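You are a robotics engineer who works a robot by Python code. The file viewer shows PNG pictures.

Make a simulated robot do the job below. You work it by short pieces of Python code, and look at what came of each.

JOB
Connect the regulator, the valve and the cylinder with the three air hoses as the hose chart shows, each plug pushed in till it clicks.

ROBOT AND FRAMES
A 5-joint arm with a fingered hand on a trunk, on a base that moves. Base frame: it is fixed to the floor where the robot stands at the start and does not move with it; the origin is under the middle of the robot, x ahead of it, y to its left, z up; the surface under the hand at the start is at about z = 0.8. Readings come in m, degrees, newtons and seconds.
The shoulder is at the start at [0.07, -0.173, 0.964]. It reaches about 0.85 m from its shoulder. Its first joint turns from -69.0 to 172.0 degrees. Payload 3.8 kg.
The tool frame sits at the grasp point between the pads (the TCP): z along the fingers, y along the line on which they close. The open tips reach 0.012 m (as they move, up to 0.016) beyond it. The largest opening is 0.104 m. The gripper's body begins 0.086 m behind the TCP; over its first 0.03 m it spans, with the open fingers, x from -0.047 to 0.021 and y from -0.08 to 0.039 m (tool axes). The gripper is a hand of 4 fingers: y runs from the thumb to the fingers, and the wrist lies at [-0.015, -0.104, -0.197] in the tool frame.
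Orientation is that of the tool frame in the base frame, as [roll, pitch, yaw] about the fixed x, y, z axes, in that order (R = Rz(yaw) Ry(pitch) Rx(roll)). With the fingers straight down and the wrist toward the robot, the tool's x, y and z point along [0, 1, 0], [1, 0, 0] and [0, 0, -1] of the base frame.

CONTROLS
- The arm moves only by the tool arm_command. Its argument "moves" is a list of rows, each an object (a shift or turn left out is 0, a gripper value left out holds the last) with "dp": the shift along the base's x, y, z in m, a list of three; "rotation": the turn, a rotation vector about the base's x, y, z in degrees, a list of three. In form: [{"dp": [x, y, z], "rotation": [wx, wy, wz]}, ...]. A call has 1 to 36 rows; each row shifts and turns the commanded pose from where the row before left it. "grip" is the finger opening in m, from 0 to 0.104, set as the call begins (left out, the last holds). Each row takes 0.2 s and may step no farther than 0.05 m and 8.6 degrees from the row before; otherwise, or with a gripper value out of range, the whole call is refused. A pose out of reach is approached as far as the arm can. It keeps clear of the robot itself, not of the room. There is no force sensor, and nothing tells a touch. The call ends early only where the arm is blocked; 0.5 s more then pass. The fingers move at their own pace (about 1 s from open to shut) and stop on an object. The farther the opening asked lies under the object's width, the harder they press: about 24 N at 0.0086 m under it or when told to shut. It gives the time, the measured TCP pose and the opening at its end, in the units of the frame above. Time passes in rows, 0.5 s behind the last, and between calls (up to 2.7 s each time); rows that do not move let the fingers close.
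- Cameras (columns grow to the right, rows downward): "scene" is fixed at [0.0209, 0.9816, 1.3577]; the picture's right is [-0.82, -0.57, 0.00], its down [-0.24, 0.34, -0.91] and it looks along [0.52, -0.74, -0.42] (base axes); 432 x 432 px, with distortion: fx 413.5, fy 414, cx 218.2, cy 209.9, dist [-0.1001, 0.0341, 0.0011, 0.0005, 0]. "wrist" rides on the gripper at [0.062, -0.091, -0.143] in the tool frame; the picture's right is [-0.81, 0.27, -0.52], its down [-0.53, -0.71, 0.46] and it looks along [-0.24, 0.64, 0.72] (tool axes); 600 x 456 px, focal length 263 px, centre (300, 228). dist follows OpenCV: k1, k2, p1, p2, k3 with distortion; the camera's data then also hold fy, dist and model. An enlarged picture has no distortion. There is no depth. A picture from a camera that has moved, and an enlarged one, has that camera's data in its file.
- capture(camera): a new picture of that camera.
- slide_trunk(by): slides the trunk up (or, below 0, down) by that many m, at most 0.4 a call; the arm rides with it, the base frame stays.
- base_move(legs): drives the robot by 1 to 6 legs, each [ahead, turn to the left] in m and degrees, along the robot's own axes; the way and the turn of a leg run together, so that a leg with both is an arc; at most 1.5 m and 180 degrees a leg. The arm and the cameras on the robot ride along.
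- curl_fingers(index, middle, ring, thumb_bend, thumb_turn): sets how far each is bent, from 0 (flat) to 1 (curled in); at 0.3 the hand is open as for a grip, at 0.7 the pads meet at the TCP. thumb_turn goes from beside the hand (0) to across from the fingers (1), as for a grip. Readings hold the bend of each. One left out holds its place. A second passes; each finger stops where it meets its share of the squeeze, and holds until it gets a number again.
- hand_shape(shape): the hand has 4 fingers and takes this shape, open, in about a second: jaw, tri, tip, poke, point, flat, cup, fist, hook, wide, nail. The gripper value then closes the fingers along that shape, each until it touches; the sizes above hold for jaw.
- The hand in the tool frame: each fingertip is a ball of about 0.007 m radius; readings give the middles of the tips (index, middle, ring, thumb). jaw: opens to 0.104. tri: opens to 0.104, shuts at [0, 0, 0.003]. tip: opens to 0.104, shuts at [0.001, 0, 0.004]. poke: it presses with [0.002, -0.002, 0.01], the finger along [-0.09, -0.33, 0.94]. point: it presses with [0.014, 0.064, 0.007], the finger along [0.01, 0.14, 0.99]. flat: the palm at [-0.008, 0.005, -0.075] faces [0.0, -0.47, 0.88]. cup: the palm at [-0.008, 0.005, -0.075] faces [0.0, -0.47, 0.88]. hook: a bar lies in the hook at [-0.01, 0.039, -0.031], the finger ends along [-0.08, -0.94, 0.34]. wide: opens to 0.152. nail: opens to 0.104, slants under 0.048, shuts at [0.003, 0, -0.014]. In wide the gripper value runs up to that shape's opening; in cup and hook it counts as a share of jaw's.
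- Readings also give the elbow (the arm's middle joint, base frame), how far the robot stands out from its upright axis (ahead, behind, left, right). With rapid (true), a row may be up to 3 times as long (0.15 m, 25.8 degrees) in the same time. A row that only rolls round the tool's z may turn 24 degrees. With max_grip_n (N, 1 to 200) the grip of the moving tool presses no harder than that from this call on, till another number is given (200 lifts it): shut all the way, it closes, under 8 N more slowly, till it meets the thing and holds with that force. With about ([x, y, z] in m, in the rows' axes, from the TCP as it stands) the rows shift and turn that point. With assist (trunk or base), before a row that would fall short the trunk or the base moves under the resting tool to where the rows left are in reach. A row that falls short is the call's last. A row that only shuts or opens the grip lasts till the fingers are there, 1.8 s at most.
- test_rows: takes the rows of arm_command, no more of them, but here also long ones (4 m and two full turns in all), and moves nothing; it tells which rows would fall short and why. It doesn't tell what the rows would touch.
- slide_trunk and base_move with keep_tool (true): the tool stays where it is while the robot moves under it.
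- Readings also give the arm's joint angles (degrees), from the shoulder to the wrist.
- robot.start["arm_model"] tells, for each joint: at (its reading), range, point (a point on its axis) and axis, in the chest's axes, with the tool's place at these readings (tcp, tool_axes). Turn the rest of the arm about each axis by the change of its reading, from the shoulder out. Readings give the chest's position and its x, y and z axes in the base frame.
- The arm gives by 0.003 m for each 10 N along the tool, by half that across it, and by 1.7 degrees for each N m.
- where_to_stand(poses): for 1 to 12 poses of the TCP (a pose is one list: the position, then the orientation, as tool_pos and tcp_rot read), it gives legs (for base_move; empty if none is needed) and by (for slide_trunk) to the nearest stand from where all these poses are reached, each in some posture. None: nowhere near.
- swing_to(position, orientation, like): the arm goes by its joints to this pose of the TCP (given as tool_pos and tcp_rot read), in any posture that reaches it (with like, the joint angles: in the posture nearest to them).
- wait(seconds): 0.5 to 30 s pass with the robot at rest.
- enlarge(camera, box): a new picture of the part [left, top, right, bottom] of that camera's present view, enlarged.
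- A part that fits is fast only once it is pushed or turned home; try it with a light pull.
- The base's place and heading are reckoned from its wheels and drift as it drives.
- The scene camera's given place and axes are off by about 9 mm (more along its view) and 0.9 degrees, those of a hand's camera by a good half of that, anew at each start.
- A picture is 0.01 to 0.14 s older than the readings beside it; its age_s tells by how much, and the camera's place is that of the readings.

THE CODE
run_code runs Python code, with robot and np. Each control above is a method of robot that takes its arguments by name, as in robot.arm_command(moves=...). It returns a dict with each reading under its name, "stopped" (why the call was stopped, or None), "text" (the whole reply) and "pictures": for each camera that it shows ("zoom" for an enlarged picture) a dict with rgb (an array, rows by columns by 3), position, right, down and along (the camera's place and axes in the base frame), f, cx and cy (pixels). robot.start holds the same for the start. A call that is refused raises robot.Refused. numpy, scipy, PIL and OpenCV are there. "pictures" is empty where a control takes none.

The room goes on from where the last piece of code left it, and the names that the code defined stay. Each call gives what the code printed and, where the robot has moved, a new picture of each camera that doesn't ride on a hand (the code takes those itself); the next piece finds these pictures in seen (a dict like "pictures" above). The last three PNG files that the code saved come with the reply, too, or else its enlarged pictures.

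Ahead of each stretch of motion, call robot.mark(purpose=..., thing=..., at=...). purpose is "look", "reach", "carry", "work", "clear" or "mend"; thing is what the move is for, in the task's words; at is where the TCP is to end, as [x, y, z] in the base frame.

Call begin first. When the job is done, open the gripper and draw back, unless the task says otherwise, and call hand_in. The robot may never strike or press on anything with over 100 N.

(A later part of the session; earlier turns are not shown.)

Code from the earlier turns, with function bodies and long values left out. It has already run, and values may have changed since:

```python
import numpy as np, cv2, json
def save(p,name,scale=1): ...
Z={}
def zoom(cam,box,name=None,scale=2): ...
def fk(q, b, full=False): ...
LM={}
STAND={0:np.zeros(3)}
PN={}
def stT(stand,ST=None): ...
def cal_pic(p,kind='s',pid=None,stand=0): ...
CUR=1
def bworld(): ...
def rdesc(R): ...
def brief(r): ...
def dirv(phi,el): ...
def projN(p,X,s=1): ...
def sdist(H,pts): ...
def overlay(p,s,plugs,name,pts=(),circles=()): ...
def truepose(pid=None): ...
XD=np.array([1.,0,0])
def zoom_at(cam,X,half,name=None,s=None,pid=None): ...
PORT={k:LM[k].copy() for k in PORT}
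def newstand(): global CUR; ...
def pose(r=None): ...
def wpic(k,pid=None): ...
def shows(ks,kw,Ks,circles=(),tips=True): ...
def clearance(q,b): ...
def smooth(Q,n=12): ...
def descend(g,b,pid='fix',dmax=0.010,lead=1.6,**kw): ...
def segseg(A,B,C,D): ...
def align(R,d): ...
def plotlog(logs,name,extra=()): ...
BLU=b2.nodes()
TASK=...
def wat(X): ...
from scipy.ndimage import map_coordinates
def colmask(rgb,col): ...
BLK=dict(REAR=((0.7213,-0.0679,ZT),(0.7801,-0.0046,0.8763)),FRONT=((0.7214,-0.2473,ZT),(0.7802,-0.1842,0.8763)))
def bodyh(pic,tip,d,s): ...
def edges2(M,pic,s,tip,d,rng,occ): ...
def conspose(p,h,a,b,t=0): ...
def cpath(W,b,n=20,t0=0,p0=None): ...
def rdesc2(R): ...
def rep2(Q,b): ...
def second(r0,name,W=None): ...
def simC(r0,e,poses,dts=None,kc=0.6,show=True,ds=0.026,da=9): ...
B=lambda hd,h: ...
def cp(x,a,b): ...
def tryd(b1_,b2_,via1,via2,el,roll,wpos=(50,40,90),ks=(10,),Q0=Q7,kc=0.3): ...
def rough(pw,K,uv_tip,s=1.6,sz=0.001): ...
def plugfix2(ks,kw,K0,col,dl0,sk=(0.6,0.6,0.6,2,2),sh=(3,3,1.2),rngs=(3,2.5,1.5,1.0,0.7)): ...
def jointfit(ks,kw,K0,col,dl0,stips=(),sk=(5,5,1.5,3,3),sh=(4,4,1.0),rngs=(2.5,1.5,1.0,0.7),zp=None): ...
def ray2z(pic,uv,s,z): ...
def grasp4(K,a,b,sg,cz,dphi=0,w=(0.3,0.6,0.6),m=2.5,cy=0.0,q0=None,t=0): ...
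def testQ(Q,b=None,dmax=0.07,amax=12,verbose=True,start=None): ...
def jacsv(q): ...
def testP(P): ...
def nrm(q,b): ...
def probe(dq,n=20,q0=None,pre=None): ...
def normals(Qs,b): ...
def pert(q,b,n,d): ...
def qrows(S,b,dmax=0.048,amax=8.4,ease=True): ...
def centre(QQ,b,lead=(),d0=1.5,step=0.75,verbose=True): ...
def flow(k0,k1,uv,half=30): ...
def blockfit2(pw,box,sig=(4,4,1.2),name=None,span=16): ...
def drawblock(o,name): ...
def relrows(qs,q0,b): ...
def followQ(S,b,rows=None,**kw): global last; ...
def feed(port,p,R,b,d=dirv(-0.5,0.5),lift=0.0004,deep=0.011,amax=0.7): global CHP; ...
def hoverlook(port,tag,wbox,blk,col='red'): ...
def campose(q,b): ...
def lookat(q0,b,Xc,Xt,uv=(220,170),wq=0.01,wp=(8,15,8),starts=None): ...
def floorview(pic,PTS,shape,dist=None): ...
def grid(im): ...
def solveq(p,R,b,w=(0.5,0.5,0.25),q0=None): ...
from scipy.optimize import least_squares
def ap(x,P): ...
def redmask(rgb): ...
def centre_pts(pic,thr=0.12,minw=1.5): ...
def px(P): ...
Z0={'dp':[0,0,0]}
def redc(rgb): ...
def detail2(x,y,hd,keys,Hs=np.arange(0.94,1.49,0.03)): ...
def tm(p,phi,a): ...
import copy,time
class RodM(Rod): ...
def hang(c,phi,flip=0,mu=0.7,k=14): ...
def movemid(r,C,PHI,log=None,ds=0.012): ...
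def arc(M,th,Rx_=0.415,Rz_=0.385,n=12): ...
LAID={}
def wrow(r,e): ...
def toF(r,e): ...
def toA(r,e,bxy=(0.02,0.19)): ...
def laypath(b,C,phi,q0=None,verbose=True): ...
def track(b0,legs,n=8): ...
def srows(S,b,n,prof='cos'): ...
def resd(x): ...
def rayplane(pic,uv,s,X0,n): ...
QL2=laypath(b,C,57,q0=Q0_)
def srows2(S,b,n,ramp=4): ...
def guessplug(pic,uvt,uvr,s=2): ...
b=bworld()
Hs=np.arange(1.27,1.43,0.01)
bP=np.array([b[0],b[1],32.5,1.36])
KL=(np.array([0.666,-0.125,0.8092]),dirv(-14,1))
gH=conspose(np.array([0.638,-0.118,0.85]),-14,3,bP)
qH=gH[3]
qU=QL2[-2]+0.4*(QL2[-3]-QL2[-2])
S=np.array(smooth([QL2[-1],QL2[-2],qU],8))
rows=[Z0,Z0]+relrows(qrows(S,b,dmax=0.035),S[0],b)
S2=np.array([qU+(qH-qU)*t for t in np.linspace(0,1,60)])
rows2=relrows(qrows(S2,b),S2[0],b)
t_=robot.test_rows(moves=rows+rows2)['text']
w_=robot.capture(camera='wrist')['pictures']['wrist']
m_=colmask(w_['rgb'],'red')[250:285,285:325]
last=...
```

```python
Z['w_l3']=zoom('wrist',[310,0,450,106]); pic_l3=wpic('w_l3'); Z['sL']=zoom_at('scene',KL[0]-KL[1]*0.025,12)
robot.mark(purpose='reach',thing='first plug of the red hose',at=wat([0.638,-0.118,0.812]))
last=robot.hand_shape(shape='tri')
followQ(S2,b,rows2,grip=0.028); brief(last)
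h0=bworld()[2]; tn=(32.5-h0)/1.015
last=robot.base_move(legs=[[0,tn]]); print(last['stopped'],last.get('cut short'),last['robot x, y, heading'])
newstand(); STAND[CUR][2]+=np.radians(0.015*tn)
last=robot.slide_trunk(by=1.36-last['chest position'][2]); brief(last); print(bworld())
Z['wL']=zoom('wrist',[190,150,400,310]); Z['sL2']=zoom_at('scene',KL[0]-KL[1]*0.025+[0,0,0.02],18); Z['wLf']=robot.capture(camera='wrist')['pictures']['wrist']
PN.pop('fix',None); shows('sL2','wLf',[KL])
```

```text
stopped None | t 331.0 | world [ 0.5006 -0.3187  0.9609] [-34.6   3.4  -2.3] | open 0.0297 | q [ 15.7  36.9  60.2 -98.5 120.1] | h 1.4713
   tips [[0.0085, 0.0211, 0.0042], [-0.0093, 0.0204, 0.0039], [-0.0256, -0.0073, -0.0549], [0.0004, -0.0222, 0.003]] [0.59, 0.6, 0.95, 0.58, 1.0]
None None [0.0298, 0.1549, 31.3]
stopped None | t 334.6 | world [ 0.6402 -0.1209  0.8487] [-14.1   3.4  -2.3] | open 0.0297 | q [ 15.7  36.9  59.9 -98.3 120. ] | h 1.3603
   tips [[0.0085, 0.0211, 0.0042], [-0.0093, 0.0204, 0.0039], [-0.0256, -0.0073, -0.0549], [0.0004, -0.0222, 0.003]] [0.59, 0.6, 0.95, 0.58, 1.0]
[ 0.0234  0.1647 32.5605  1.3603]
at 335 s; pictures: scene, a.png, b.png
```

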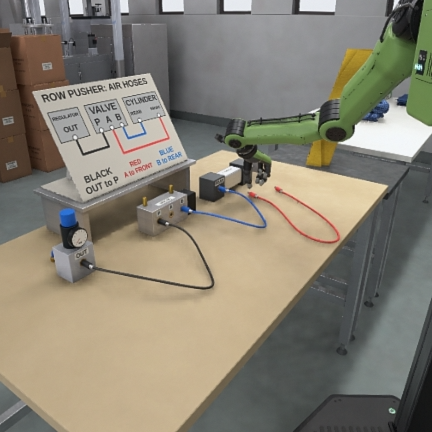

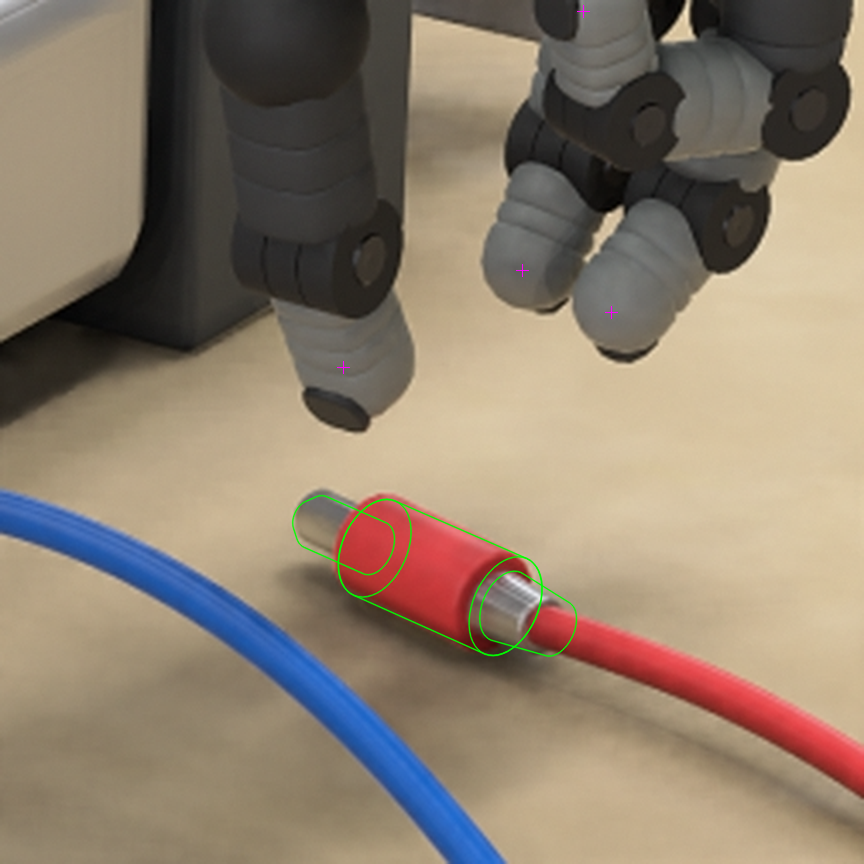

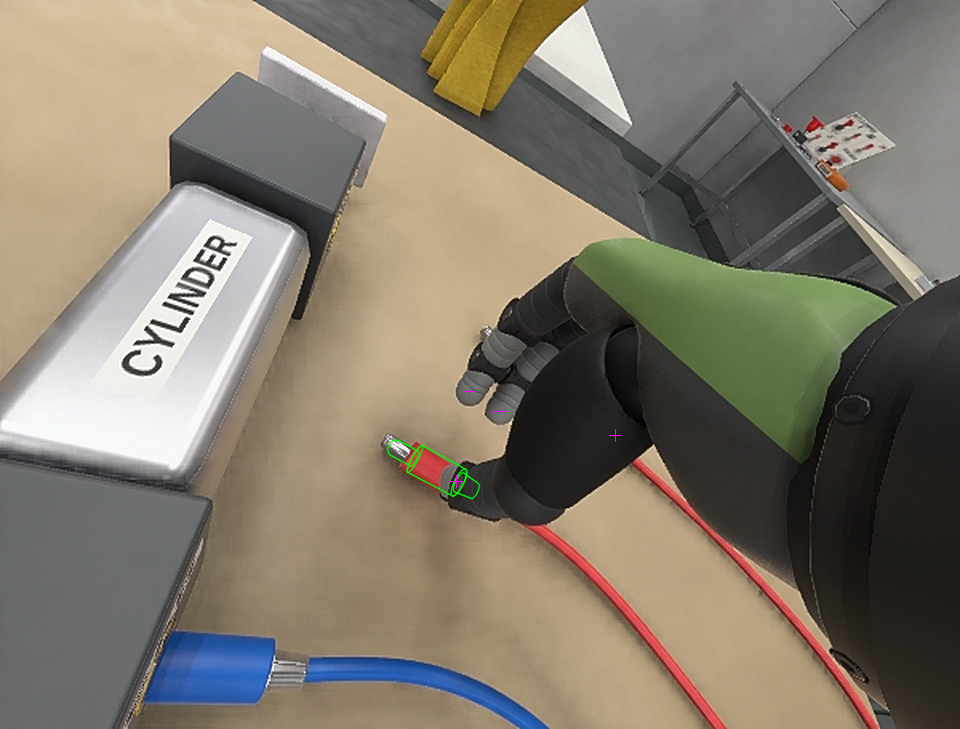

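```python
Z['wc_a']=zoom('wrist',[80,30,260,210]); Z['wc_b']=zoom('wrist',[60,290,220,456])
def corners(nm):
    lo,hi=BLK[nm]; return {(i,j,k):np.array([(lo,hi)[i][0],(lo,hi)[j][1],(lo,hi)[k][2]]) for i in (0,1) for j in (0,1) for k in (0,1)}
CF,CR=corners('FRONT'),corners('REAR')
overlay(wpic('wc_a'),2,[],'a.png',pts=[CF[k] for k in [(0,0,1),(1,0,1),(1,1,1),(0,1,1),(0,1,0)]])
overlay(wpic('wc_b'),2,[(PORT['REAR']+XD*0.0138,XD)],'b.png',pts=[CR[(0,0,1)],CR[(0,0,0)]])
```

```text
at 335 s; pictures: a.png, b.png
```

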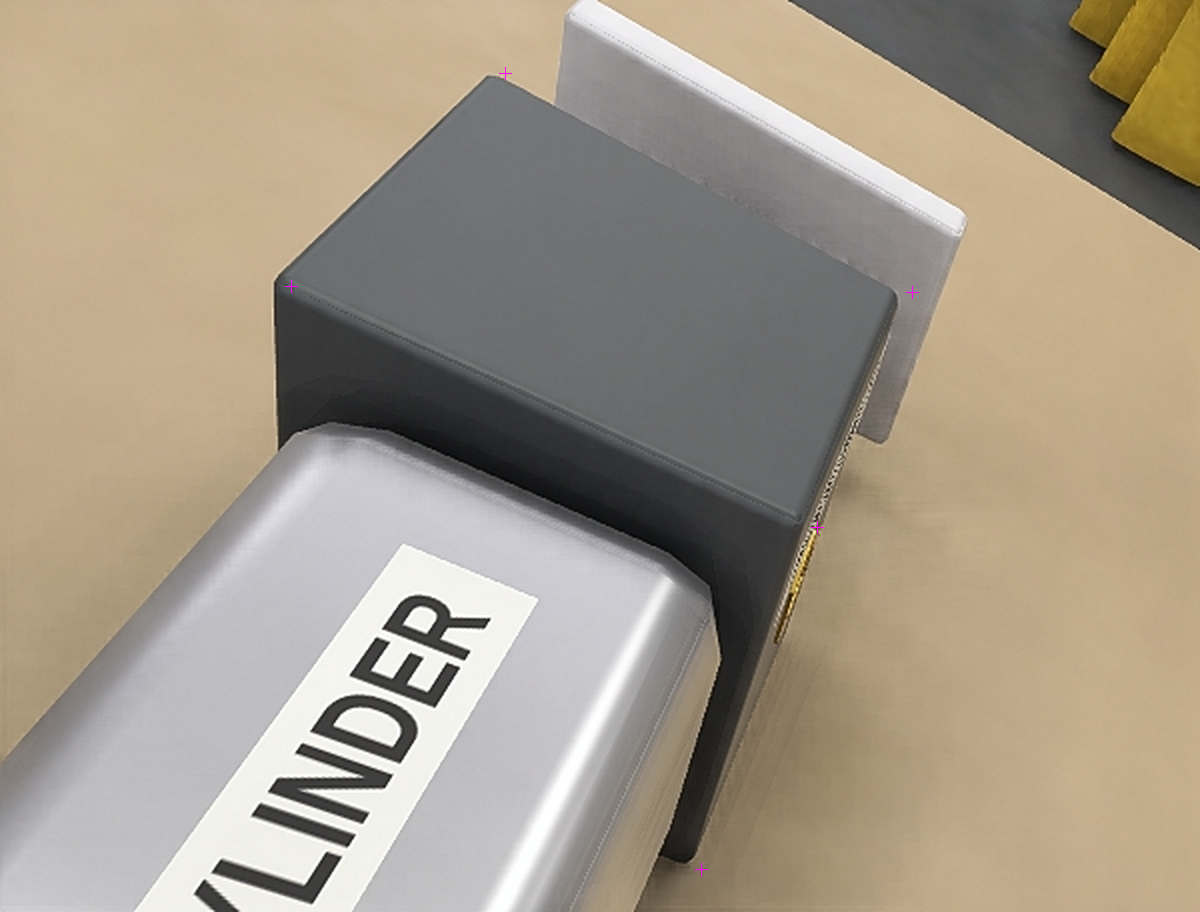

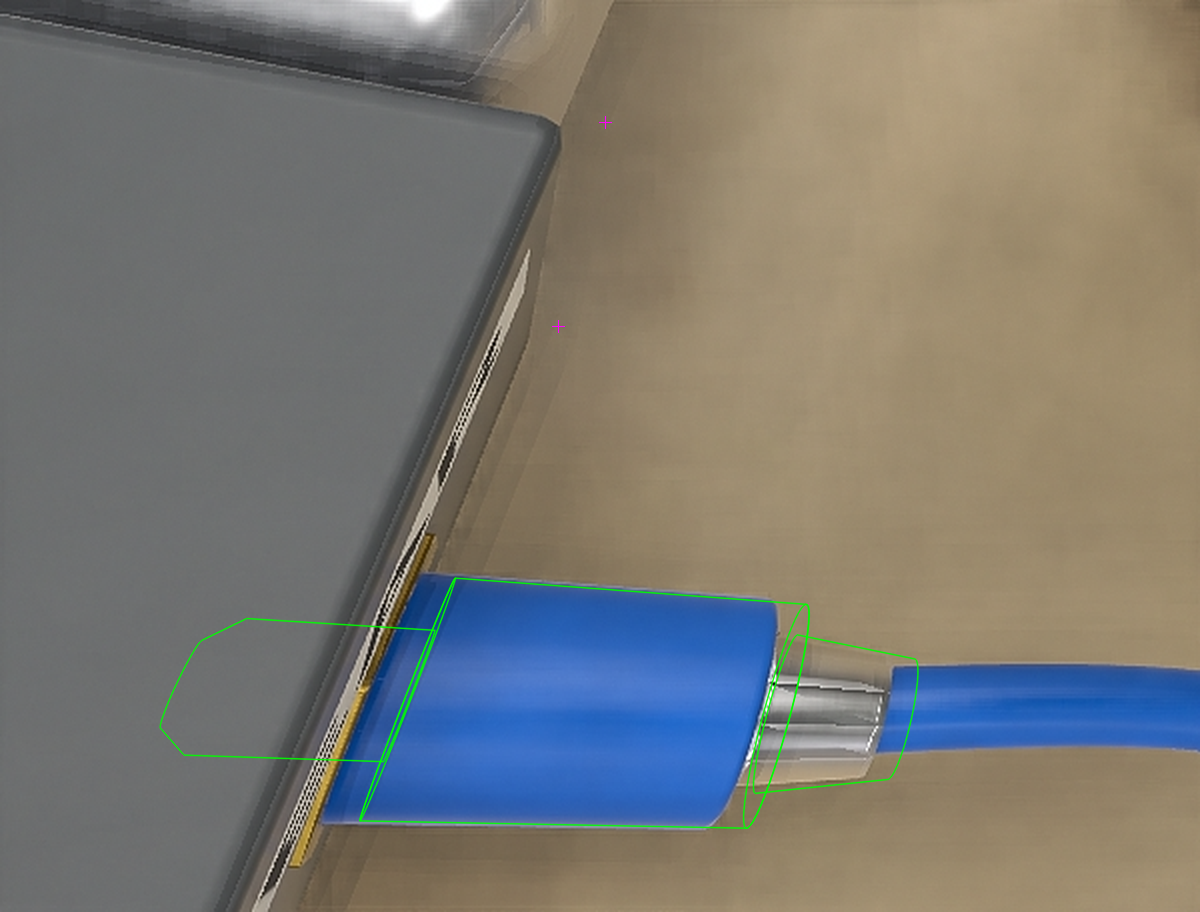

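```python
OBSC=[('wc_a',CF[(1,0,1)],(492,72)),('wc_a',CF[(1,1,1)],(274,281)),('wc_a',CF[(0,0,1)],(900,293)),('wc_a',CF[(0,1,1)],(803,522)),('wc_a',CF[(0,1,0)],(692,866)),('wc_b',CR[(0,0,1)],(566,119))]
s2=cal_pic(Z['sL2'])
def rfix(x):
    PN['fix']=np.r_[x[:3]/1000,np.radians(x[3:])]; r=list(x/[5,5,1,0.3,0.3,0.5])
    for k,X_,uv in OBSC: r+=list((projN(wpic(k,'fix'),X_,2)[0]-uv)/4)
    pw=wpic('wc_b','fix'); H=bodyh(pw,PORT['REAR']+XD*0.0138,XD,2); r+=list(sdist(H,np.array([(500,578),(700,595),(400,824),(650,828),(776,620),(752,755)]))/4)
    p,R=truepose('fix')
    for i,uv in ((0,(529,262)),(1,(621,303))): r+=list((projN(s2,p+R@np.array(last['fingertips'][i]),2)[0]-uv)/5)
    return np.array(r)
o=least_squares(rfix,np.zeros(6),diff_step=None,x_scale=1.0); print(o.x.round(2),rfix(o.x).round(1)); print(truepose('fix')[0],np.round(rdesc(truepose('fix')[1]),2))
FIX6=PN['fix'].copy()
```

```text
[-1.98 -0.13  0.8   0.02  0.01  0.15] [-0.4 -0.   0.8  0.1  0.   0.3  0.2 -0.2 -0.   0.4  0.3 -0.4 -0.2  0.8 -0.6  0.5  1.4  0.1  0.5  0.2  0.5  0.1 -0.7  1.4  1.3  1.1  0.7  1.3]
[ 0.6383 -0.1211  0.8495] [-13.98   3.4   -2.3 ]
at 335 s; pictures: none, as the robot has not moved
```

```python
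Xtrue=truepose('fix')[0]; PN.pop('fix'); STAND[CUR][2]+=np.radians(0.12); d_=Xtrue-truepose()[0]; STAND[CUR][:2]+=d_[:2]; print(bworld(),truepose()[0])
Z['wL']=zoom('wrist',[215,235,335,326]); Z['sL2']=zoom_at('scene',KL[0]-KL[1]*0.025,12)
KL=plugfix2('sL2','wL',(np.array([0.667,-0.1245,0.8092]),dirv(-14,1)),'red',np.array([0,0,0.0008]),sk=(3,3,0.6,3,2),sh=(0.5,0.5,1.0))
```

```text
[ 0.0208  0.1633 32.6805  1.3603] [ 0.6383 -0.1211  0.8487]
tip [ 0.6668 -0.1276  0.8088] phi,el [-19.1   0.2] hand fix [-0.32 -0.08  0.4 ] n [59, 78] rms 0.19
at 335 s; pictures: b.png, a.png
```

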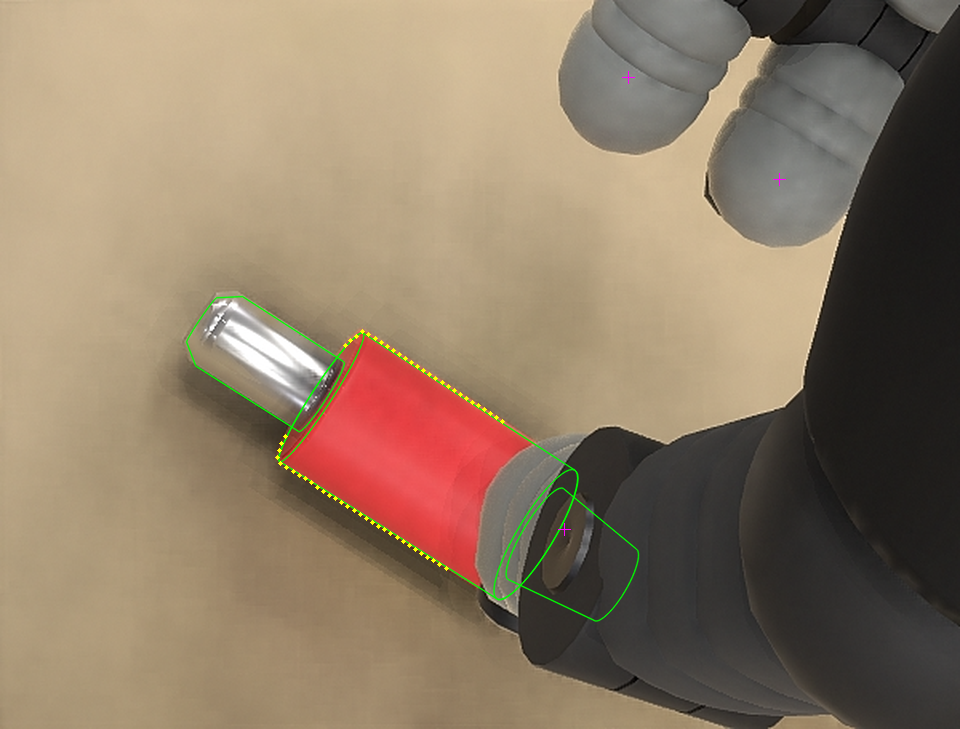

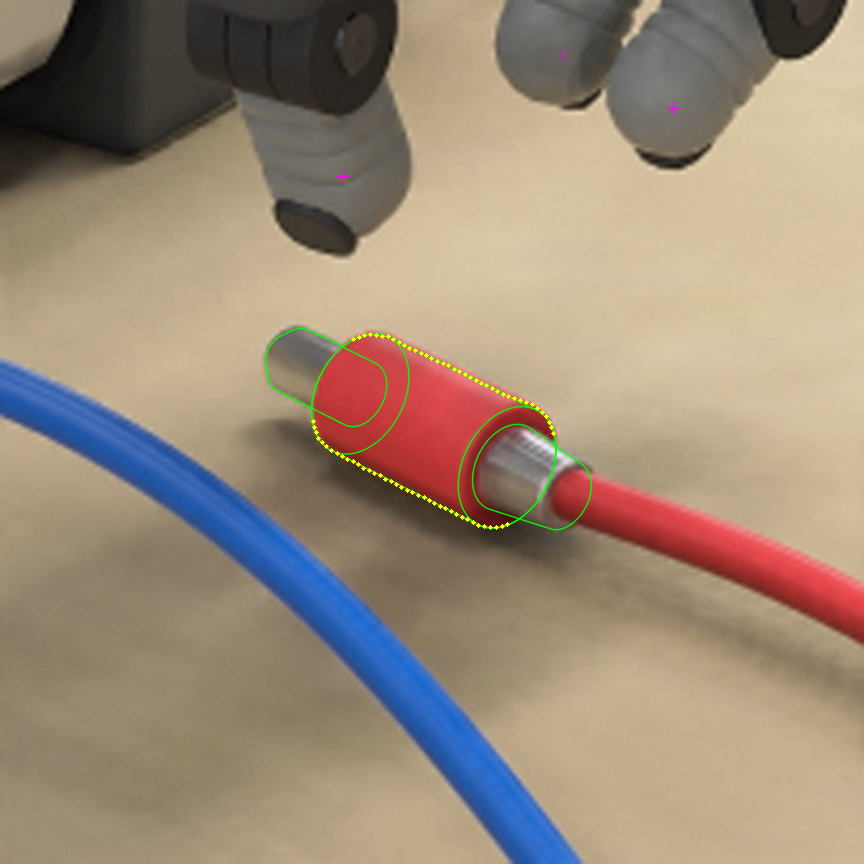

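```python
b=bworld(); g=grasp4(KL,0.5,b,0.029,0.0033,t=-0.7); print(g[0],g[2],g[3],g[4])
TIP=g[1].T@(KL[0]-g[0]); DPLUG=g[1].T@KL[1]; print(TIP,DPLUG)
bA=np.r_[b[:2],55.5,b[3]]
def carryq(bA,x=0.668,z=0.882,hd=-3,lean=18):
    o=conspose(np.array([x,0.2035,z]),hd,lean,bA,3); return o
for hA in (53,55.5,58):
    bA[2]=hA; o=carryq(bA); p_,R_=fk(o[3],b); print(hA,'carry roll',round(o[2],1),o[3].round(1),'in this stand',p_.round(3),np.round(rdesc2(R_),1))
    for x_,z_,l_ in [(0.676,0.862,8),(0.684,0.845,-4),(0.70,0.845,-3),(0.705,0.845,3)]:
        o=conspose(np.array([x_,0.2035,z_]),-3,l_,bA,3); print('     ',round(o[2],1),o[3].round(1))
```

```text
[ 0.6394 -0.1182  0.812 ] [ 23.9452  34.5609  41.4987 -90.0989 120.5926] [-19.1   0.5   0.3] 0.0
[0.029  0.     0.0035] [1.     0.0002 0.0059]
53 carry roll 8.7 [  12.3   31.7   80.3 -106.   142.6] in this stand [ 0.642 -0.024  0.882] [-26.1  17.8   9.1]
      5.4 [  20.7   30.4   64.8 -105.1  133.1]
      4.6 [  33.4   29.9   40.7 -100.1  122.1]
      6.3 [ 36.4  30.6  35.2 -95.6 121.3]
      6.7 [ 31.1  30.6  44.4 -95.9 126.3]
55.5 carry roll 5.4 [  11.1   33.4   79.4 -107.5  143.7] in this stand [ 0.633 -0.051  0.882] [-27.6  17.9   5.7]
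      2.3 [  19.6   32.1   63.8 -106.3  134.1]
      1.9 [  32.4   31.6   39.6 -100.7  123.1]
      3.8 [ 35.5  32.3  34.1 -96.2 122.2]
      4.0 [ 30.   32.4  43.4 -96.7 127.3]
58 carry roll 2.0 [   9.9   35.1   78.3 -109.   144.6] in this stand [ 0.623 -0.077  0.882] [-29.   18.    2.1]
      -0.8 [  18.5   33.8   62.5 -107.4  135. ]
      -0.7 [  31.6   33.3   38.  -101.2  123.9]
      1.3 [ 34.6  34.1  32.6 -96.5 123. ]
      1.4 [ 29.   34.1  42.1 -97.3 128.2]
at 335 s; pictures: none, as the robot has not moved
```

```python
bA[2]=56.5; oC=carryq(bA); qCar=oC[3]; pc,Rc=fk(qCar,b); hc=rdesc2(Rc)
Wl=[[*g[0],-19.1,0.5],[0.638,-0.115,0.836,-20,6.5],[0.634,-0.097,0.866,-24,14],[*pc,hc[0],hc[1]]]
Sl=cpath(Wl,b,24); Sl[-1]=qCar; Ql=qrows(Sl,b,dmax=0.035,amax=8.0); rep2(Ql,b)
Wa=[[0.668,0.2035,0.882,-3,18],[0.675,0.2035,0.858,-3,7],[0.684,0.2035,0.845,-3,-2]]
Sa=cpath(Wa,bA,20,t0=3); Qa=qrows(Sa,bA,dmax=0.03,amax=8.4); rep2(Qa,bA)
poses=[fk(g[2],b)]+[fk(q,b) for q in Ql]+[fk(qCar,b)]+[fk(qCar,np.r_[b[:2],h_,b[3]]) for h_ in np.linspace(b[2],bA[2],7)[1:]]+[fk(qCar,bA)]+[fk(q,bA) for q in Qa]+[fk(Qa[-1],bA)]
dts=[0]+[0.2]*len(Ql)+[0.5]+[0.3]*6+[0.7]+[0.2]*len(Qa)+[1.0]
r0=copy.deepcopy(LAID[1]); r0.follow(0,[(KL[0],align(r0.plug(0)[1],KL[1]))]); r0.follow(1,[(np.array([0.615,-0.223,0.809]),align(r0.plug(1)[1],dirv(-30,0)))]); r0.hold={}
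for _ in range(4): r0.step()
print(r0.plug(0)[0],rdesc(r0.plug(0)[1]),r0.plug(1)[0],rdesc(r0.plug(1)[1]))
rS,logS,MS,PtS=simC(r0,0,poses,dts,ds=0.014,da=6); plotlog(logS,'a.png',extra=[BLU])
for X in logS:
    a_,b_,v=segseg(X[:-1],X[1:],BLU[:-1],BLU[1:]); print(round(np.linalg.norm(v,axis=-1).min()*1000),end=' ')
```

```text
[ 20.  35.  49. -93. 124.] [ 0.639 -0.117  0.824] [-19.   3.  -1.] elbow [ 0.38 -0.04  1.11] clear 0.009
[ 15.  36.  62. -99. 130.] [ 0.637 -0.111  0.847] [-21.   9.  -1.] elbow [ 0.36 -0.06  1.1 ] clear 0.032
[  12.   36.   71. -104.  137.] [ 0.634 -0.097  0.866] [-24.  14.   0.] elbow [ 0.35 -0.06  1.1 ] clear 0.052
[  11.   35.   76. -107.  143.] [ 0.631 -0.074  0.879] [-28.  17.   3.] elbow [ 0.35 -0.06  1.09] clear 0.064
[  11.   34.   79. -108.  144.] [ 0.629 -0.061  0.882] [-28.  18.   4.] elbow [ 0.34 -0.06  1.09] clear 0.066
[  13.   34.   74. -108.  141.] [0.67  0.203 0.874] [-4. 15.  3.] elbow [0.41 0.1  1.09] clear 0.039
[  19.   33.   64. -107.  135.] [0.674 0.203 0.86 ] [-3.  8.  1.] elbow [0.42 0.13 1.1 ] clear 0.033
[  26.   32.   51. -104.  129.] [0.681 0.203 0.849] [-3.  1.  0.] elbow [0.44 0.15 1.11] clear 0.022
[  30.   32.   43. -102.  125.] [0.684 0.203 0.845] [-3. -2.  1.] elbow [0.45 0.17 1.13] clear 0.016
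[ 0.6665 -0.13    0.8096] (np.float64(-21.61455909053921), np.float64(1.1611980962306117), np.float64(-2.2733165172501195)) [ 0.6118 -0.2278  0.809 ] (np.float64(-36.875015542860375), np.float64(0.4389370767307939), np.float64(-3.9986589505231662))
[[ 0  0  0  0  0  0  0  0  0  0  0  0  0  0  0  0  0  0  0]
 [-1 -1 -1 -1 -1 -1 -1 -1  0  0  0  0  0  0 -1 -1 -2 -3 -3]
 [-1 -1  0  1  2  3  3  4  5  6  7  7  8  7  7  7  7  7  7]
 [ 0  0  0  0 -1 -1 -1 -1 -1 -1 -1 -1 -1 -2 -2 -2 -2 -2 -4]]
  rows 19 max My 2.7 max M 7.7 creep max/end 4.0 -4.0 other end [ 0.599 -0.236  0.809] [-56.   0.]
90 90 88 80 69 54 46 46 22 15 14 16 23 51 51 51 48 46 45 45
at 335 s; pictures: a.png
```

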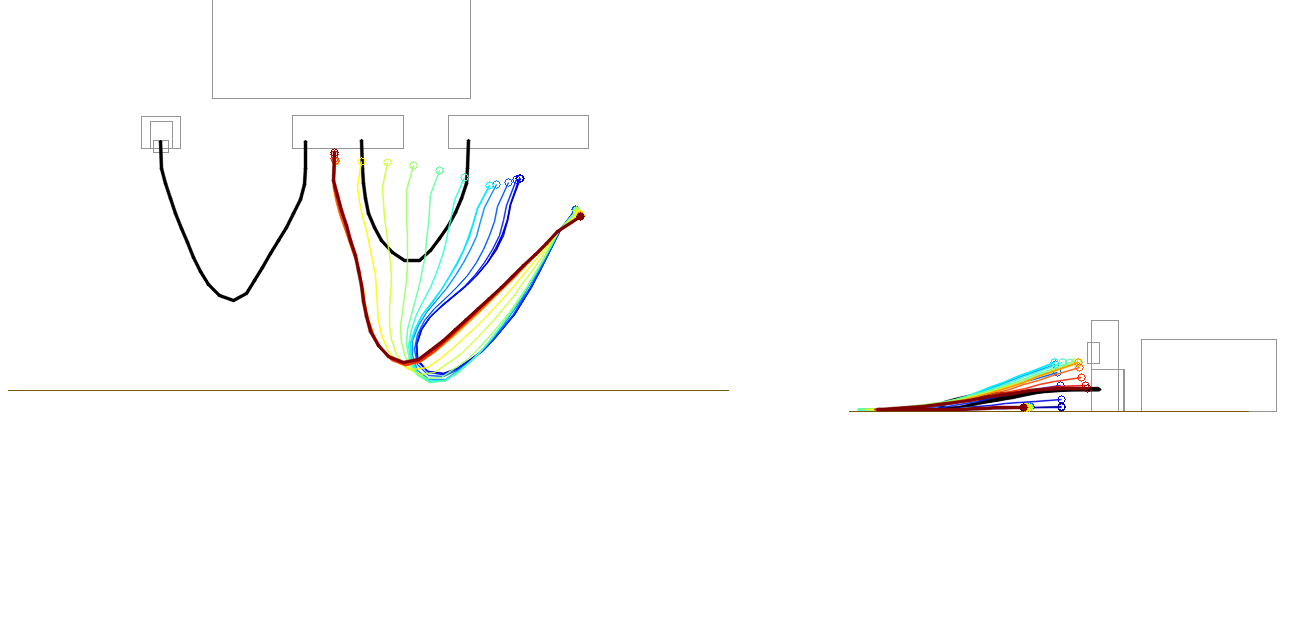

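```python
def bluefix(kw,port,pid=None,coarse=True,sig=(5,7,0.5),sides=False,rngs=(1.5,0.8)):
    pw=wpic(kw,pid); M=cv2.GaussianBlur(colmask(pw['rgb'],'blue').astype(np.float32),(0,0),0.8); tip=PORT[port]+XD*0.0138; x=np.zeros(3); s=1.6; info={}
    def cen(x):
        m=cv2.moments(bodyh(pw,tip-x/1000,XD,1).astype(np.float32)); return np.array([m['m10'],m['m01']])/m['m00'],m['m00']
    if coarse:
        c0,a0=cen(x); n,lab,st,cs=cv2.connectedComponentsWithStats((M>0).astype(np.uint8)); best=None
        for i in range(1,n):
            ar=st[i,4]/a0; ext=max(st[i,2],st[i,3])/np.sqrt(a0)
            if 0.6<ar<1.35 and ext<2.0 and (best is None or np.linalg.norm(cs[i]-c0)<best[0]): best=(np.linalg.norm(cs[i]-c0),cs[i]+0.5,ar)
        if best is None: return None
        J=np.array([cen(e)[0]-c0 for e in np.eye(3)[:2]]).T; x[:2]=np.linalg.solve(J,best[1]-c0); info['coarse']=x.copy(); info['area']=round(best[2],2)
    mm=((tip-pw['position'])@pw['along'])/pw['f']/s*1000
    for rng in rngs:
        E=edges2(M,pw,s,tip-x/1000,XD,rng,[])
        if sides and len(E):
            a_,b_=projN(pw,np.array([tip-x/1000-XD*0.020,tip-x/1000-XD*0.034]),s); l=(E-a_)@(b_-a_)/((b_-a_)@(b_-a_)); E=E[(l>0)&(l<1)]
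        if len(E)<8: return None
        f=lambda x:np.r_[x/np.array(sig),(sdist(bodyh(pw,tip-x/1000,XD,s),E)*mm-0.0)/0.8]
        for it in range(2):
            r=f(x); J=np.array([(f(x+0.05*e)-r)/0.05 for e in np.eye(3)]).T; w=(1+r*r*3)**-0.5; w[:3]=1; x=x-np.linalg.solve(J.T@(J*w[:,None]),J.T@(w*r))
    info.update(dl=x/1000,n=len(E),rms=float(np.sqrt((f(x)[3:]**2).mean())*0.8),E=E,H=bodyh(pw,tip-x/1000,XD,s)); return info
for off in ([0,0,0],[0.004,-0.008,0],[-0.003,0.01,0]):
    PN['t']=np.r_[stT(CUR)[0].T@np.array(off),0,0,0]; t0=time.time(); o=bluefix('wc_b','REAR','t'); print(off,{k:o[k] for k in('coarse','area','dl','n','rms')},round(time.time()-t0,3))
PN['t']=np.r_[stT(CUR)[0].T@np.array([0,0.0015,0]),0,0,0]; o=bluefix('wc_b','REAR','t',coarse=False,sig=(0.3,1.5,0.4),sides=True,rngs=(2.5,1.2,0.7)); print({k:o[k] for k in('dl','n','rms')}); PN.pop('t')
for q in (qCar,Qa[-1]):
    cp=campose(q,bA); p_,R_=fk(q,bA)
    print([projN(cp,X_,1)[0].round() for X_ in (PORT['B'],PORT['B']-XD*0.03,PORT['A'],PORT['P'],p_+R_@TIP,p_,LM['sil2'])], cp['position'].round(3))
```

```text
[0, 0, 0] {'coarse': array([-0.1363,  0.0974,  0.    ]), 'area': np.float64(0.99), 'dl': array([-0.0001,  0.0001,  0.0002]), 'n': 88, 'rms': 0.137703019280071} 0.048
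[0.004, -0.008, 0] {'coarse': array([-4.0247,  7.8957,  0.    ]), 'area': np.float64(0.9), 'dl': array([-0.0041,  0.0081,  0.0002]), 'n': 88, 'rms': 0.13154040040270293} 0.03
[-0.003, 0.01, 0] {'coarse': array([  3.0024, -10.3775,   0.    ]), 'area': np.float64(1.13), 'dl': array([ 0.0029, -0.0099,  0.0002]), 'n': 88, 'rms': 0.14265286107516462} 0.027
{'dl': array([ 0.    , -0.0014,  0.0001]), 'n': 40, 'rms': 0.13110964164851907}
[array([251., 229.]), array([282., 239.]), array([229., 277.]), array([200., 342.]), array([264., 258.]), array([302., 278.]), array([200., 158.])] [0.688 0.282 1.043]
[array([277., 201.]), array([308., 222.]), array([254., 254.]), array([222., 331.]), array([264., 258.]), array([302., 278.]), array([263.,  98.])] [0.756 0.289 0.987]
at 335 s; pictures: none, as the robot has not moved
```

```python
print(PN.get('fix')); 
robot.mark(purpose='reach',thing='first plug of the red hose',at=wat(g[0]))
descend(g,b,'fix',dmax=0.011)
Z['wg']=zoom('wrist',[235,215,365,314]); Z['sg']=zoom_at('scene',KL[0]-KL[1]*0.027,12)
KLg=plugfix2('sg','wg',KL,'red',np.array([0,0,0.0]),sk=(0.3,0.3,0.2,1,1),sh=(2,2,1.0)); print(truepose('fix')[0],np.round(rdesc(truepose('fix')[1]),1))
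```

```text
[-0.0003 -0.0001  0.0004  0.      0.      0.    ]
[ 15.8  37.   59.5 -98.2 120.1] [ 0.638  -0.1212  0.8491] [-14.    3.4  -2.5]
[ 17.   36.5  56.9 -97.1 120.3] [ 0.6383 -0.1204  0.8429] [-14.9   3.   -2.1]
[ 18.2  36.1  54.2 -96.  120.4] [ 0.6387 -0.1196  0.8367] [-15.7   2.5  -1.6]
[ 19.6  35.6  51.4 -94.7 120.5] [ 0.6391 -0.1188  0.8306] [-16.6   2.   -1.1]
[ 20.9  35.2  48.3 -93.3 120.5] [ 0.6394 -0.1182  0.8244] [-17.4   1.5  -0.6]
[ 22.4  34.9  45.  -91.8 120.6] [ 0.6394 -0.1182  0.8182] [-18.2   1.   -0.2]
[ 23.9  34.6  41.5 -90.1 120.6] [ 0.6394 -0.1182  0.812 ] [-19.1   0.5   0.3]
5 rows: every row is in reach
stopped None | t 336.0 | world [ 0.639  -0.118   0.8121] [-19.    0.5   0.4] | open 0.0297 | q [ 23.7  34.4  42.1 -90.3 120.5] | h 1.3603
   tips [[0.0085, 0.0211, 0.0042], [-0.0093, 0.0204, 0.0039], [-0.0256, -0.0073, -0.0549], [0.0004, -0.0222, 0.003]] [0.59, 0.6, 0.95, 0.58, 1.0]
   meas-cmd [-0.6853  0.1502  0.4811] [0.0999 0.003  0.0481]
tip [ 0.6668 -0.1276  0.8087] phi,el [-19.1  -0.1] hand fix [-0.73 -0.24 -0.11] n [77, 62] rms 0.26
[ 0.6383 -0.1182  0.812 ] [-19.    0.5   0.4]
at 336 s; pictures: scene, b.png, a.png
```

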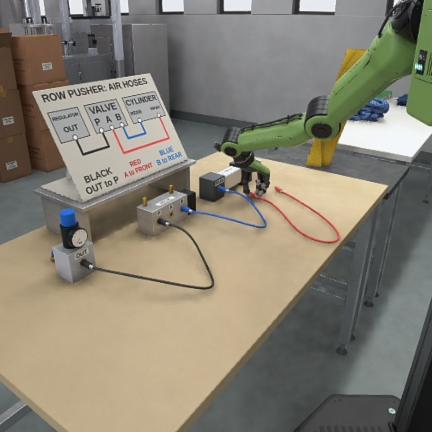

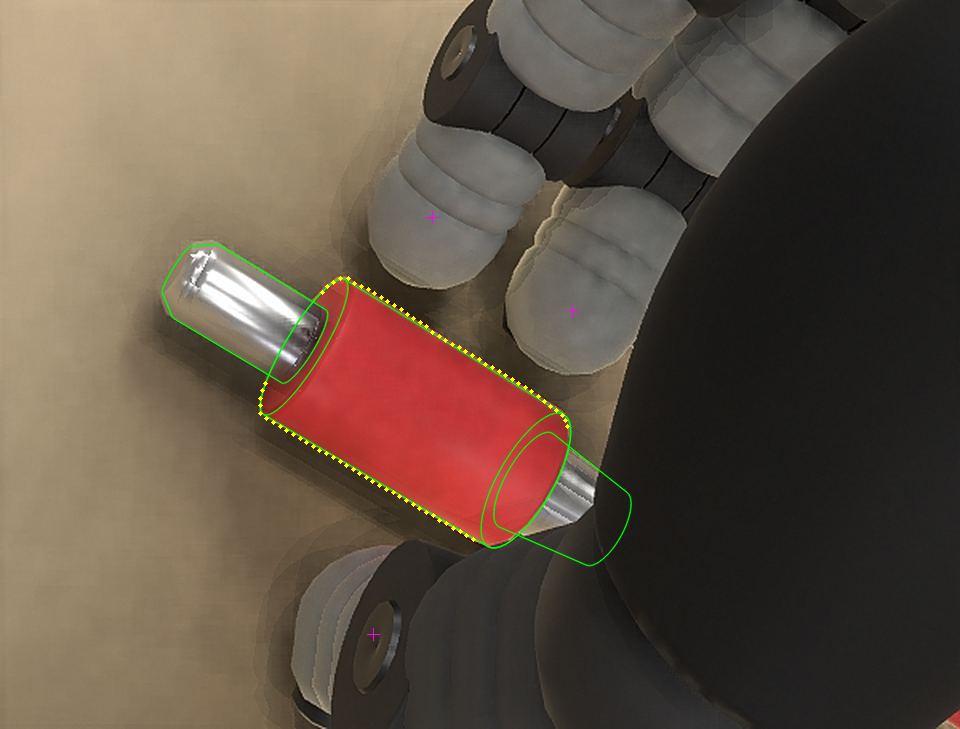

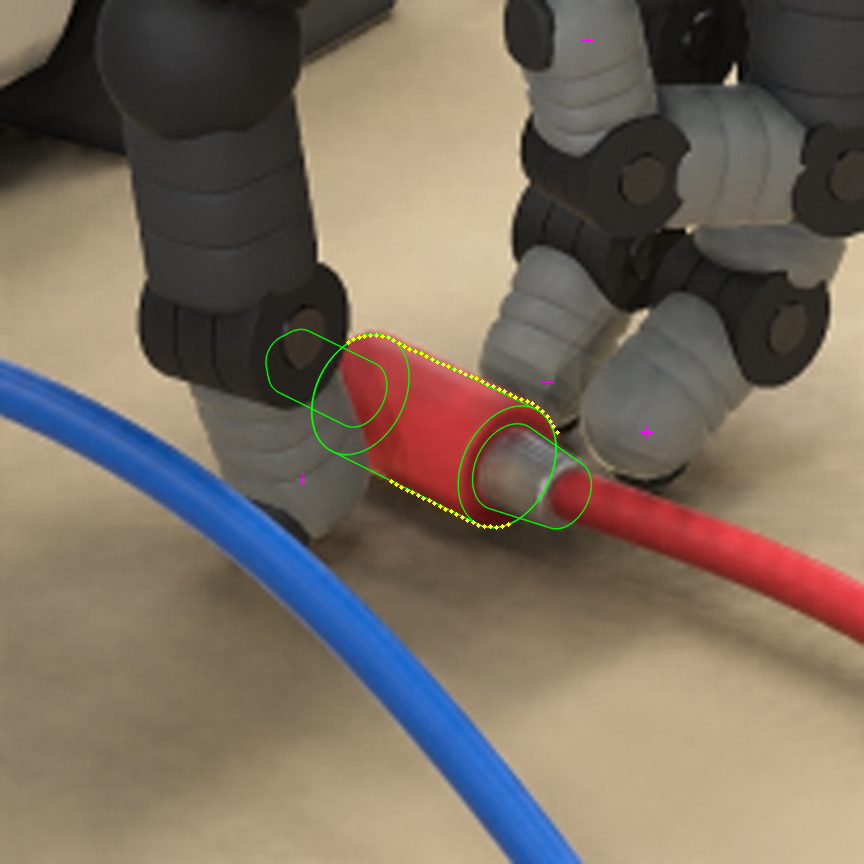

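```python
Rs,_=stT(CUR); pb,Rb_=pose()
last=robot.arm_command(moves=[{'dp':list(Rs.T@np.array([0.0006,-0.0002,-0.0013]))}]); brief(last); pa,Ra=pose(); print('moved',Rs@(pa-pb)*1000)
PN.pop('fix',None)
Z['wg2']=zoom('wrist',[235,215,365,314]); Z['sg2']=zoom_at('scene',KL[0]-KL[1]*0.027,12)
KLg=plugfix2('sg2','wg2',KL,'red',np.array([0,0,0.0]),sk=(0.3,0.3,0.2,1,1),sh=(2,2,1.0)); print(truepose('fix')[0],np.round(rdesc(truepose('fix')[1]),1))
def gflow(k0,k1,uv,half=25):
    g_=lambda a:cv2.GaussianBlur(a['rgb'].astype(np.float32).mean(-1),(0,0),1.2)
    a,c=g_(Z[k0]),g_(Z[k1]); yy,xx=np.mgrid[-half:half+1,-half:half+1]; sm=lambda im,d:map_coordinates(im,[uv[1]+yy+d[1],uv[0]+xx+d[0]],order=1); nz=lambda v:(v-v.mean())/v.std()
    ref=nz(sm(a,(0,0))); best=min((np.mean((nz(sm(c,(i,j)))-ref)**2),i,j) for i in range(-9,10) for j in range(-9,10))
    return least_squares(lambda d:(nz(sm(c,d))-ref).ravel(),np.array(best[1:])+0.1).x.round(2)
print('thumb joint',gflow('sg','sg2',(145,170)),'middle joint',gflow('sg','sg2',(385,168)),'ring',gflow('sg','sg2',(320,90)),'px/mm',Z['sg']['f']/np.linalg.norm(KL[0]-Z['sg']['position'])/1000)
```

```text
stopped None | t 336.3 | world [ 0.6392 -0.1179  0.8118] [-19.    0.5   0.5] | open 0.0297 | q [ 23.7  34.4  42.  -90.2 120.5] | h 1.3603
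   tips [[0.0085, 0.0211, 0.0042], [-0.0092, 0.0214, 0.0025], [-0.0256, -0.0073, -0.0549], [0.0004, -0.0222, 0.003]] [0.6, 0.6, 0.95, 0.58, 1.0]
moved [ 0.2318  0.079  -0.3116]
tip [ 0.6667 -0.1277  0.8088] phi,el [-19.4  -0.1] hand fix [-0.63 -0.12 -0.16] n [76, 63] rms 0.24
[ 0.6386 -0.118   0.8116] [-19.    0.5   0.5]
thumb joint [-1.18  0.85] middle joint [-1.97  0.86] ring [-1.31  0.73] px/mm 4.3693701231022555
at 336 s; pictures: scene, b.png, a.png
```

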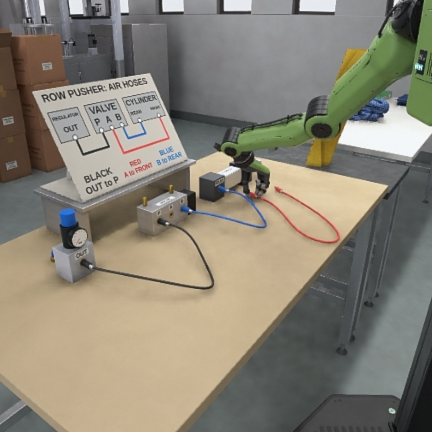

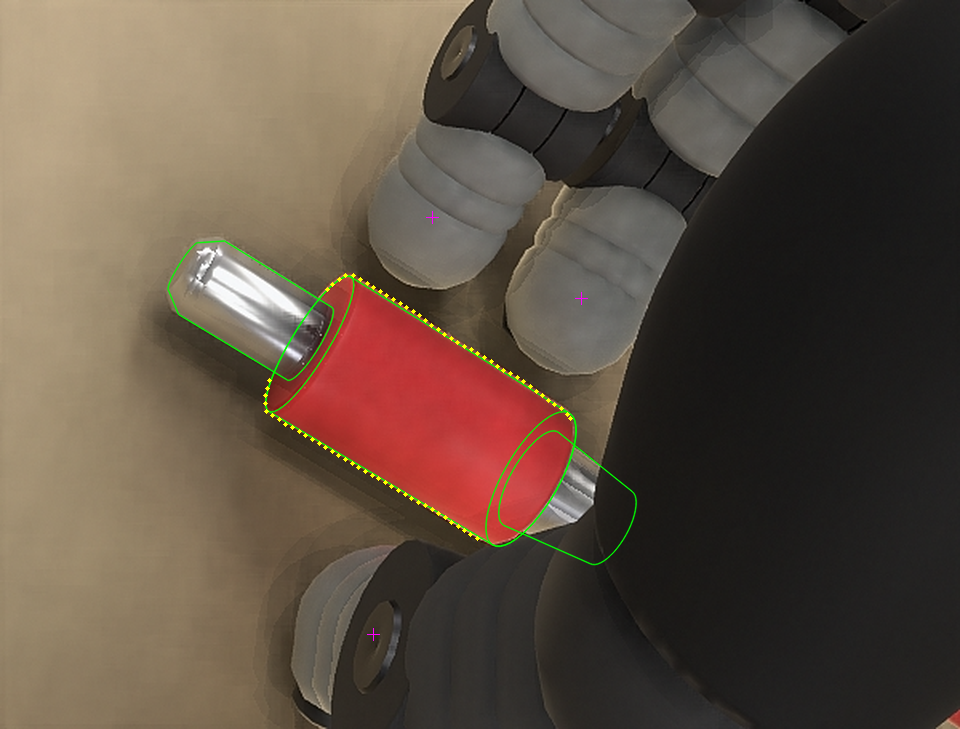

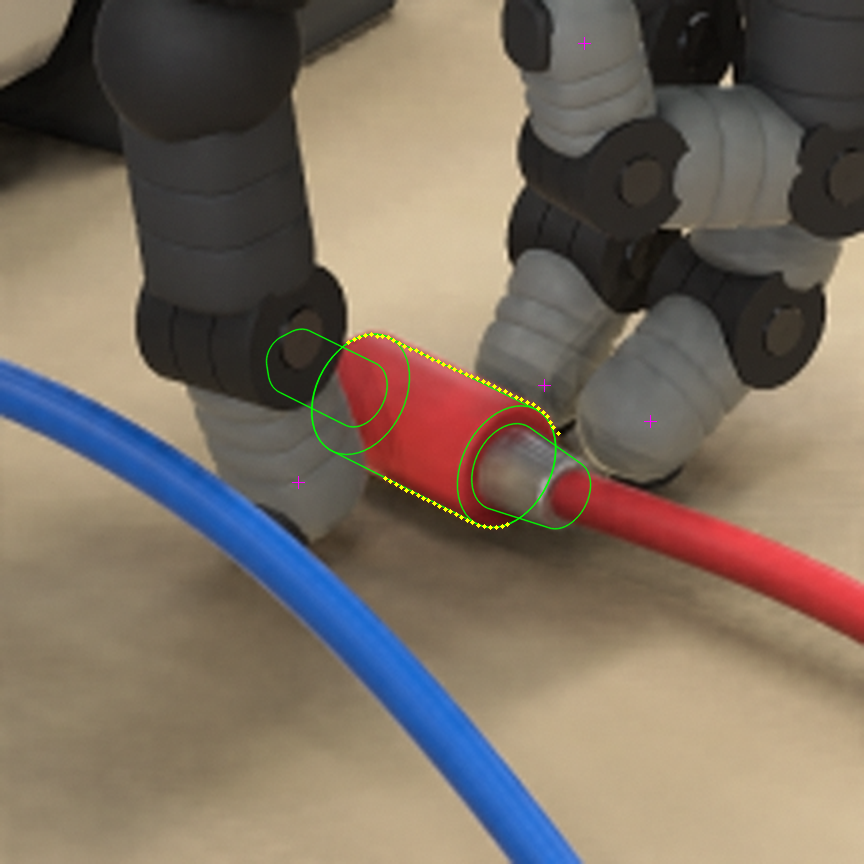

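```python
last=robot.arm_command(moves=[Z0]*3,grip=0,max_grip_n=5); brief(last)
PN.pop('fix',None)
Z['wg3']=zoom('wrist',[235,215,365,314]); Z['sg3']=zoom_at('scene',KL[0]-KL[1]*0.027,12)
KLc=plugfix2('sg3','wg3',KL,'red',np.array([-0.0006,-0.0001,0.0]),sk=(1.5,1.5,0.3,4,2),sh=(1,1,0.5)); p,R=truepose('fix'); print(p,np.round(rdesc(R),1))
TIP=R.T@(KLc[0]-p); DPLUG=R.T@KLc[1]; print('in hand',TIP,DPLUG,'axis at x=0',(TIP-DPLUG*TIP[0]/DPLUG[0])*1000)
```

```text
stopped None | t 337.6 | world [ 0.6392 -0.1184  0.8121] [-19.    0.6   0.4] | open 0.0123 | q [ 23.6  34.5  42.1 -90.2 120.5] | h 1.3603
   tips [[0.0092, 0.0118, 0.0037], [-0.0095, 0.0126, 0.0036], [-0.0249, -0.0076, -0.0574], [-0.0001, -0.0151, 0.0023]] [0.66, 0.67, 0.96, 0.64, 1.0]
tip [ 0.6678 -0.125   0.8087] phi,el [-17.9  -0.3] hand fix [-0.98 -0.54  0.04] n [51, 39] rms 0.13
[ 0.6382 -0.1189  0.8121] [-19.    0.6   0.4]
in hand [ 0.0299 -0.0038  0.0037] [ 0.9997 -0.0184  0.0151] axis at x=0 [ 0.     -3.2851  3.2772]
at 338 s; pictures: scene, b.png, a.png
```

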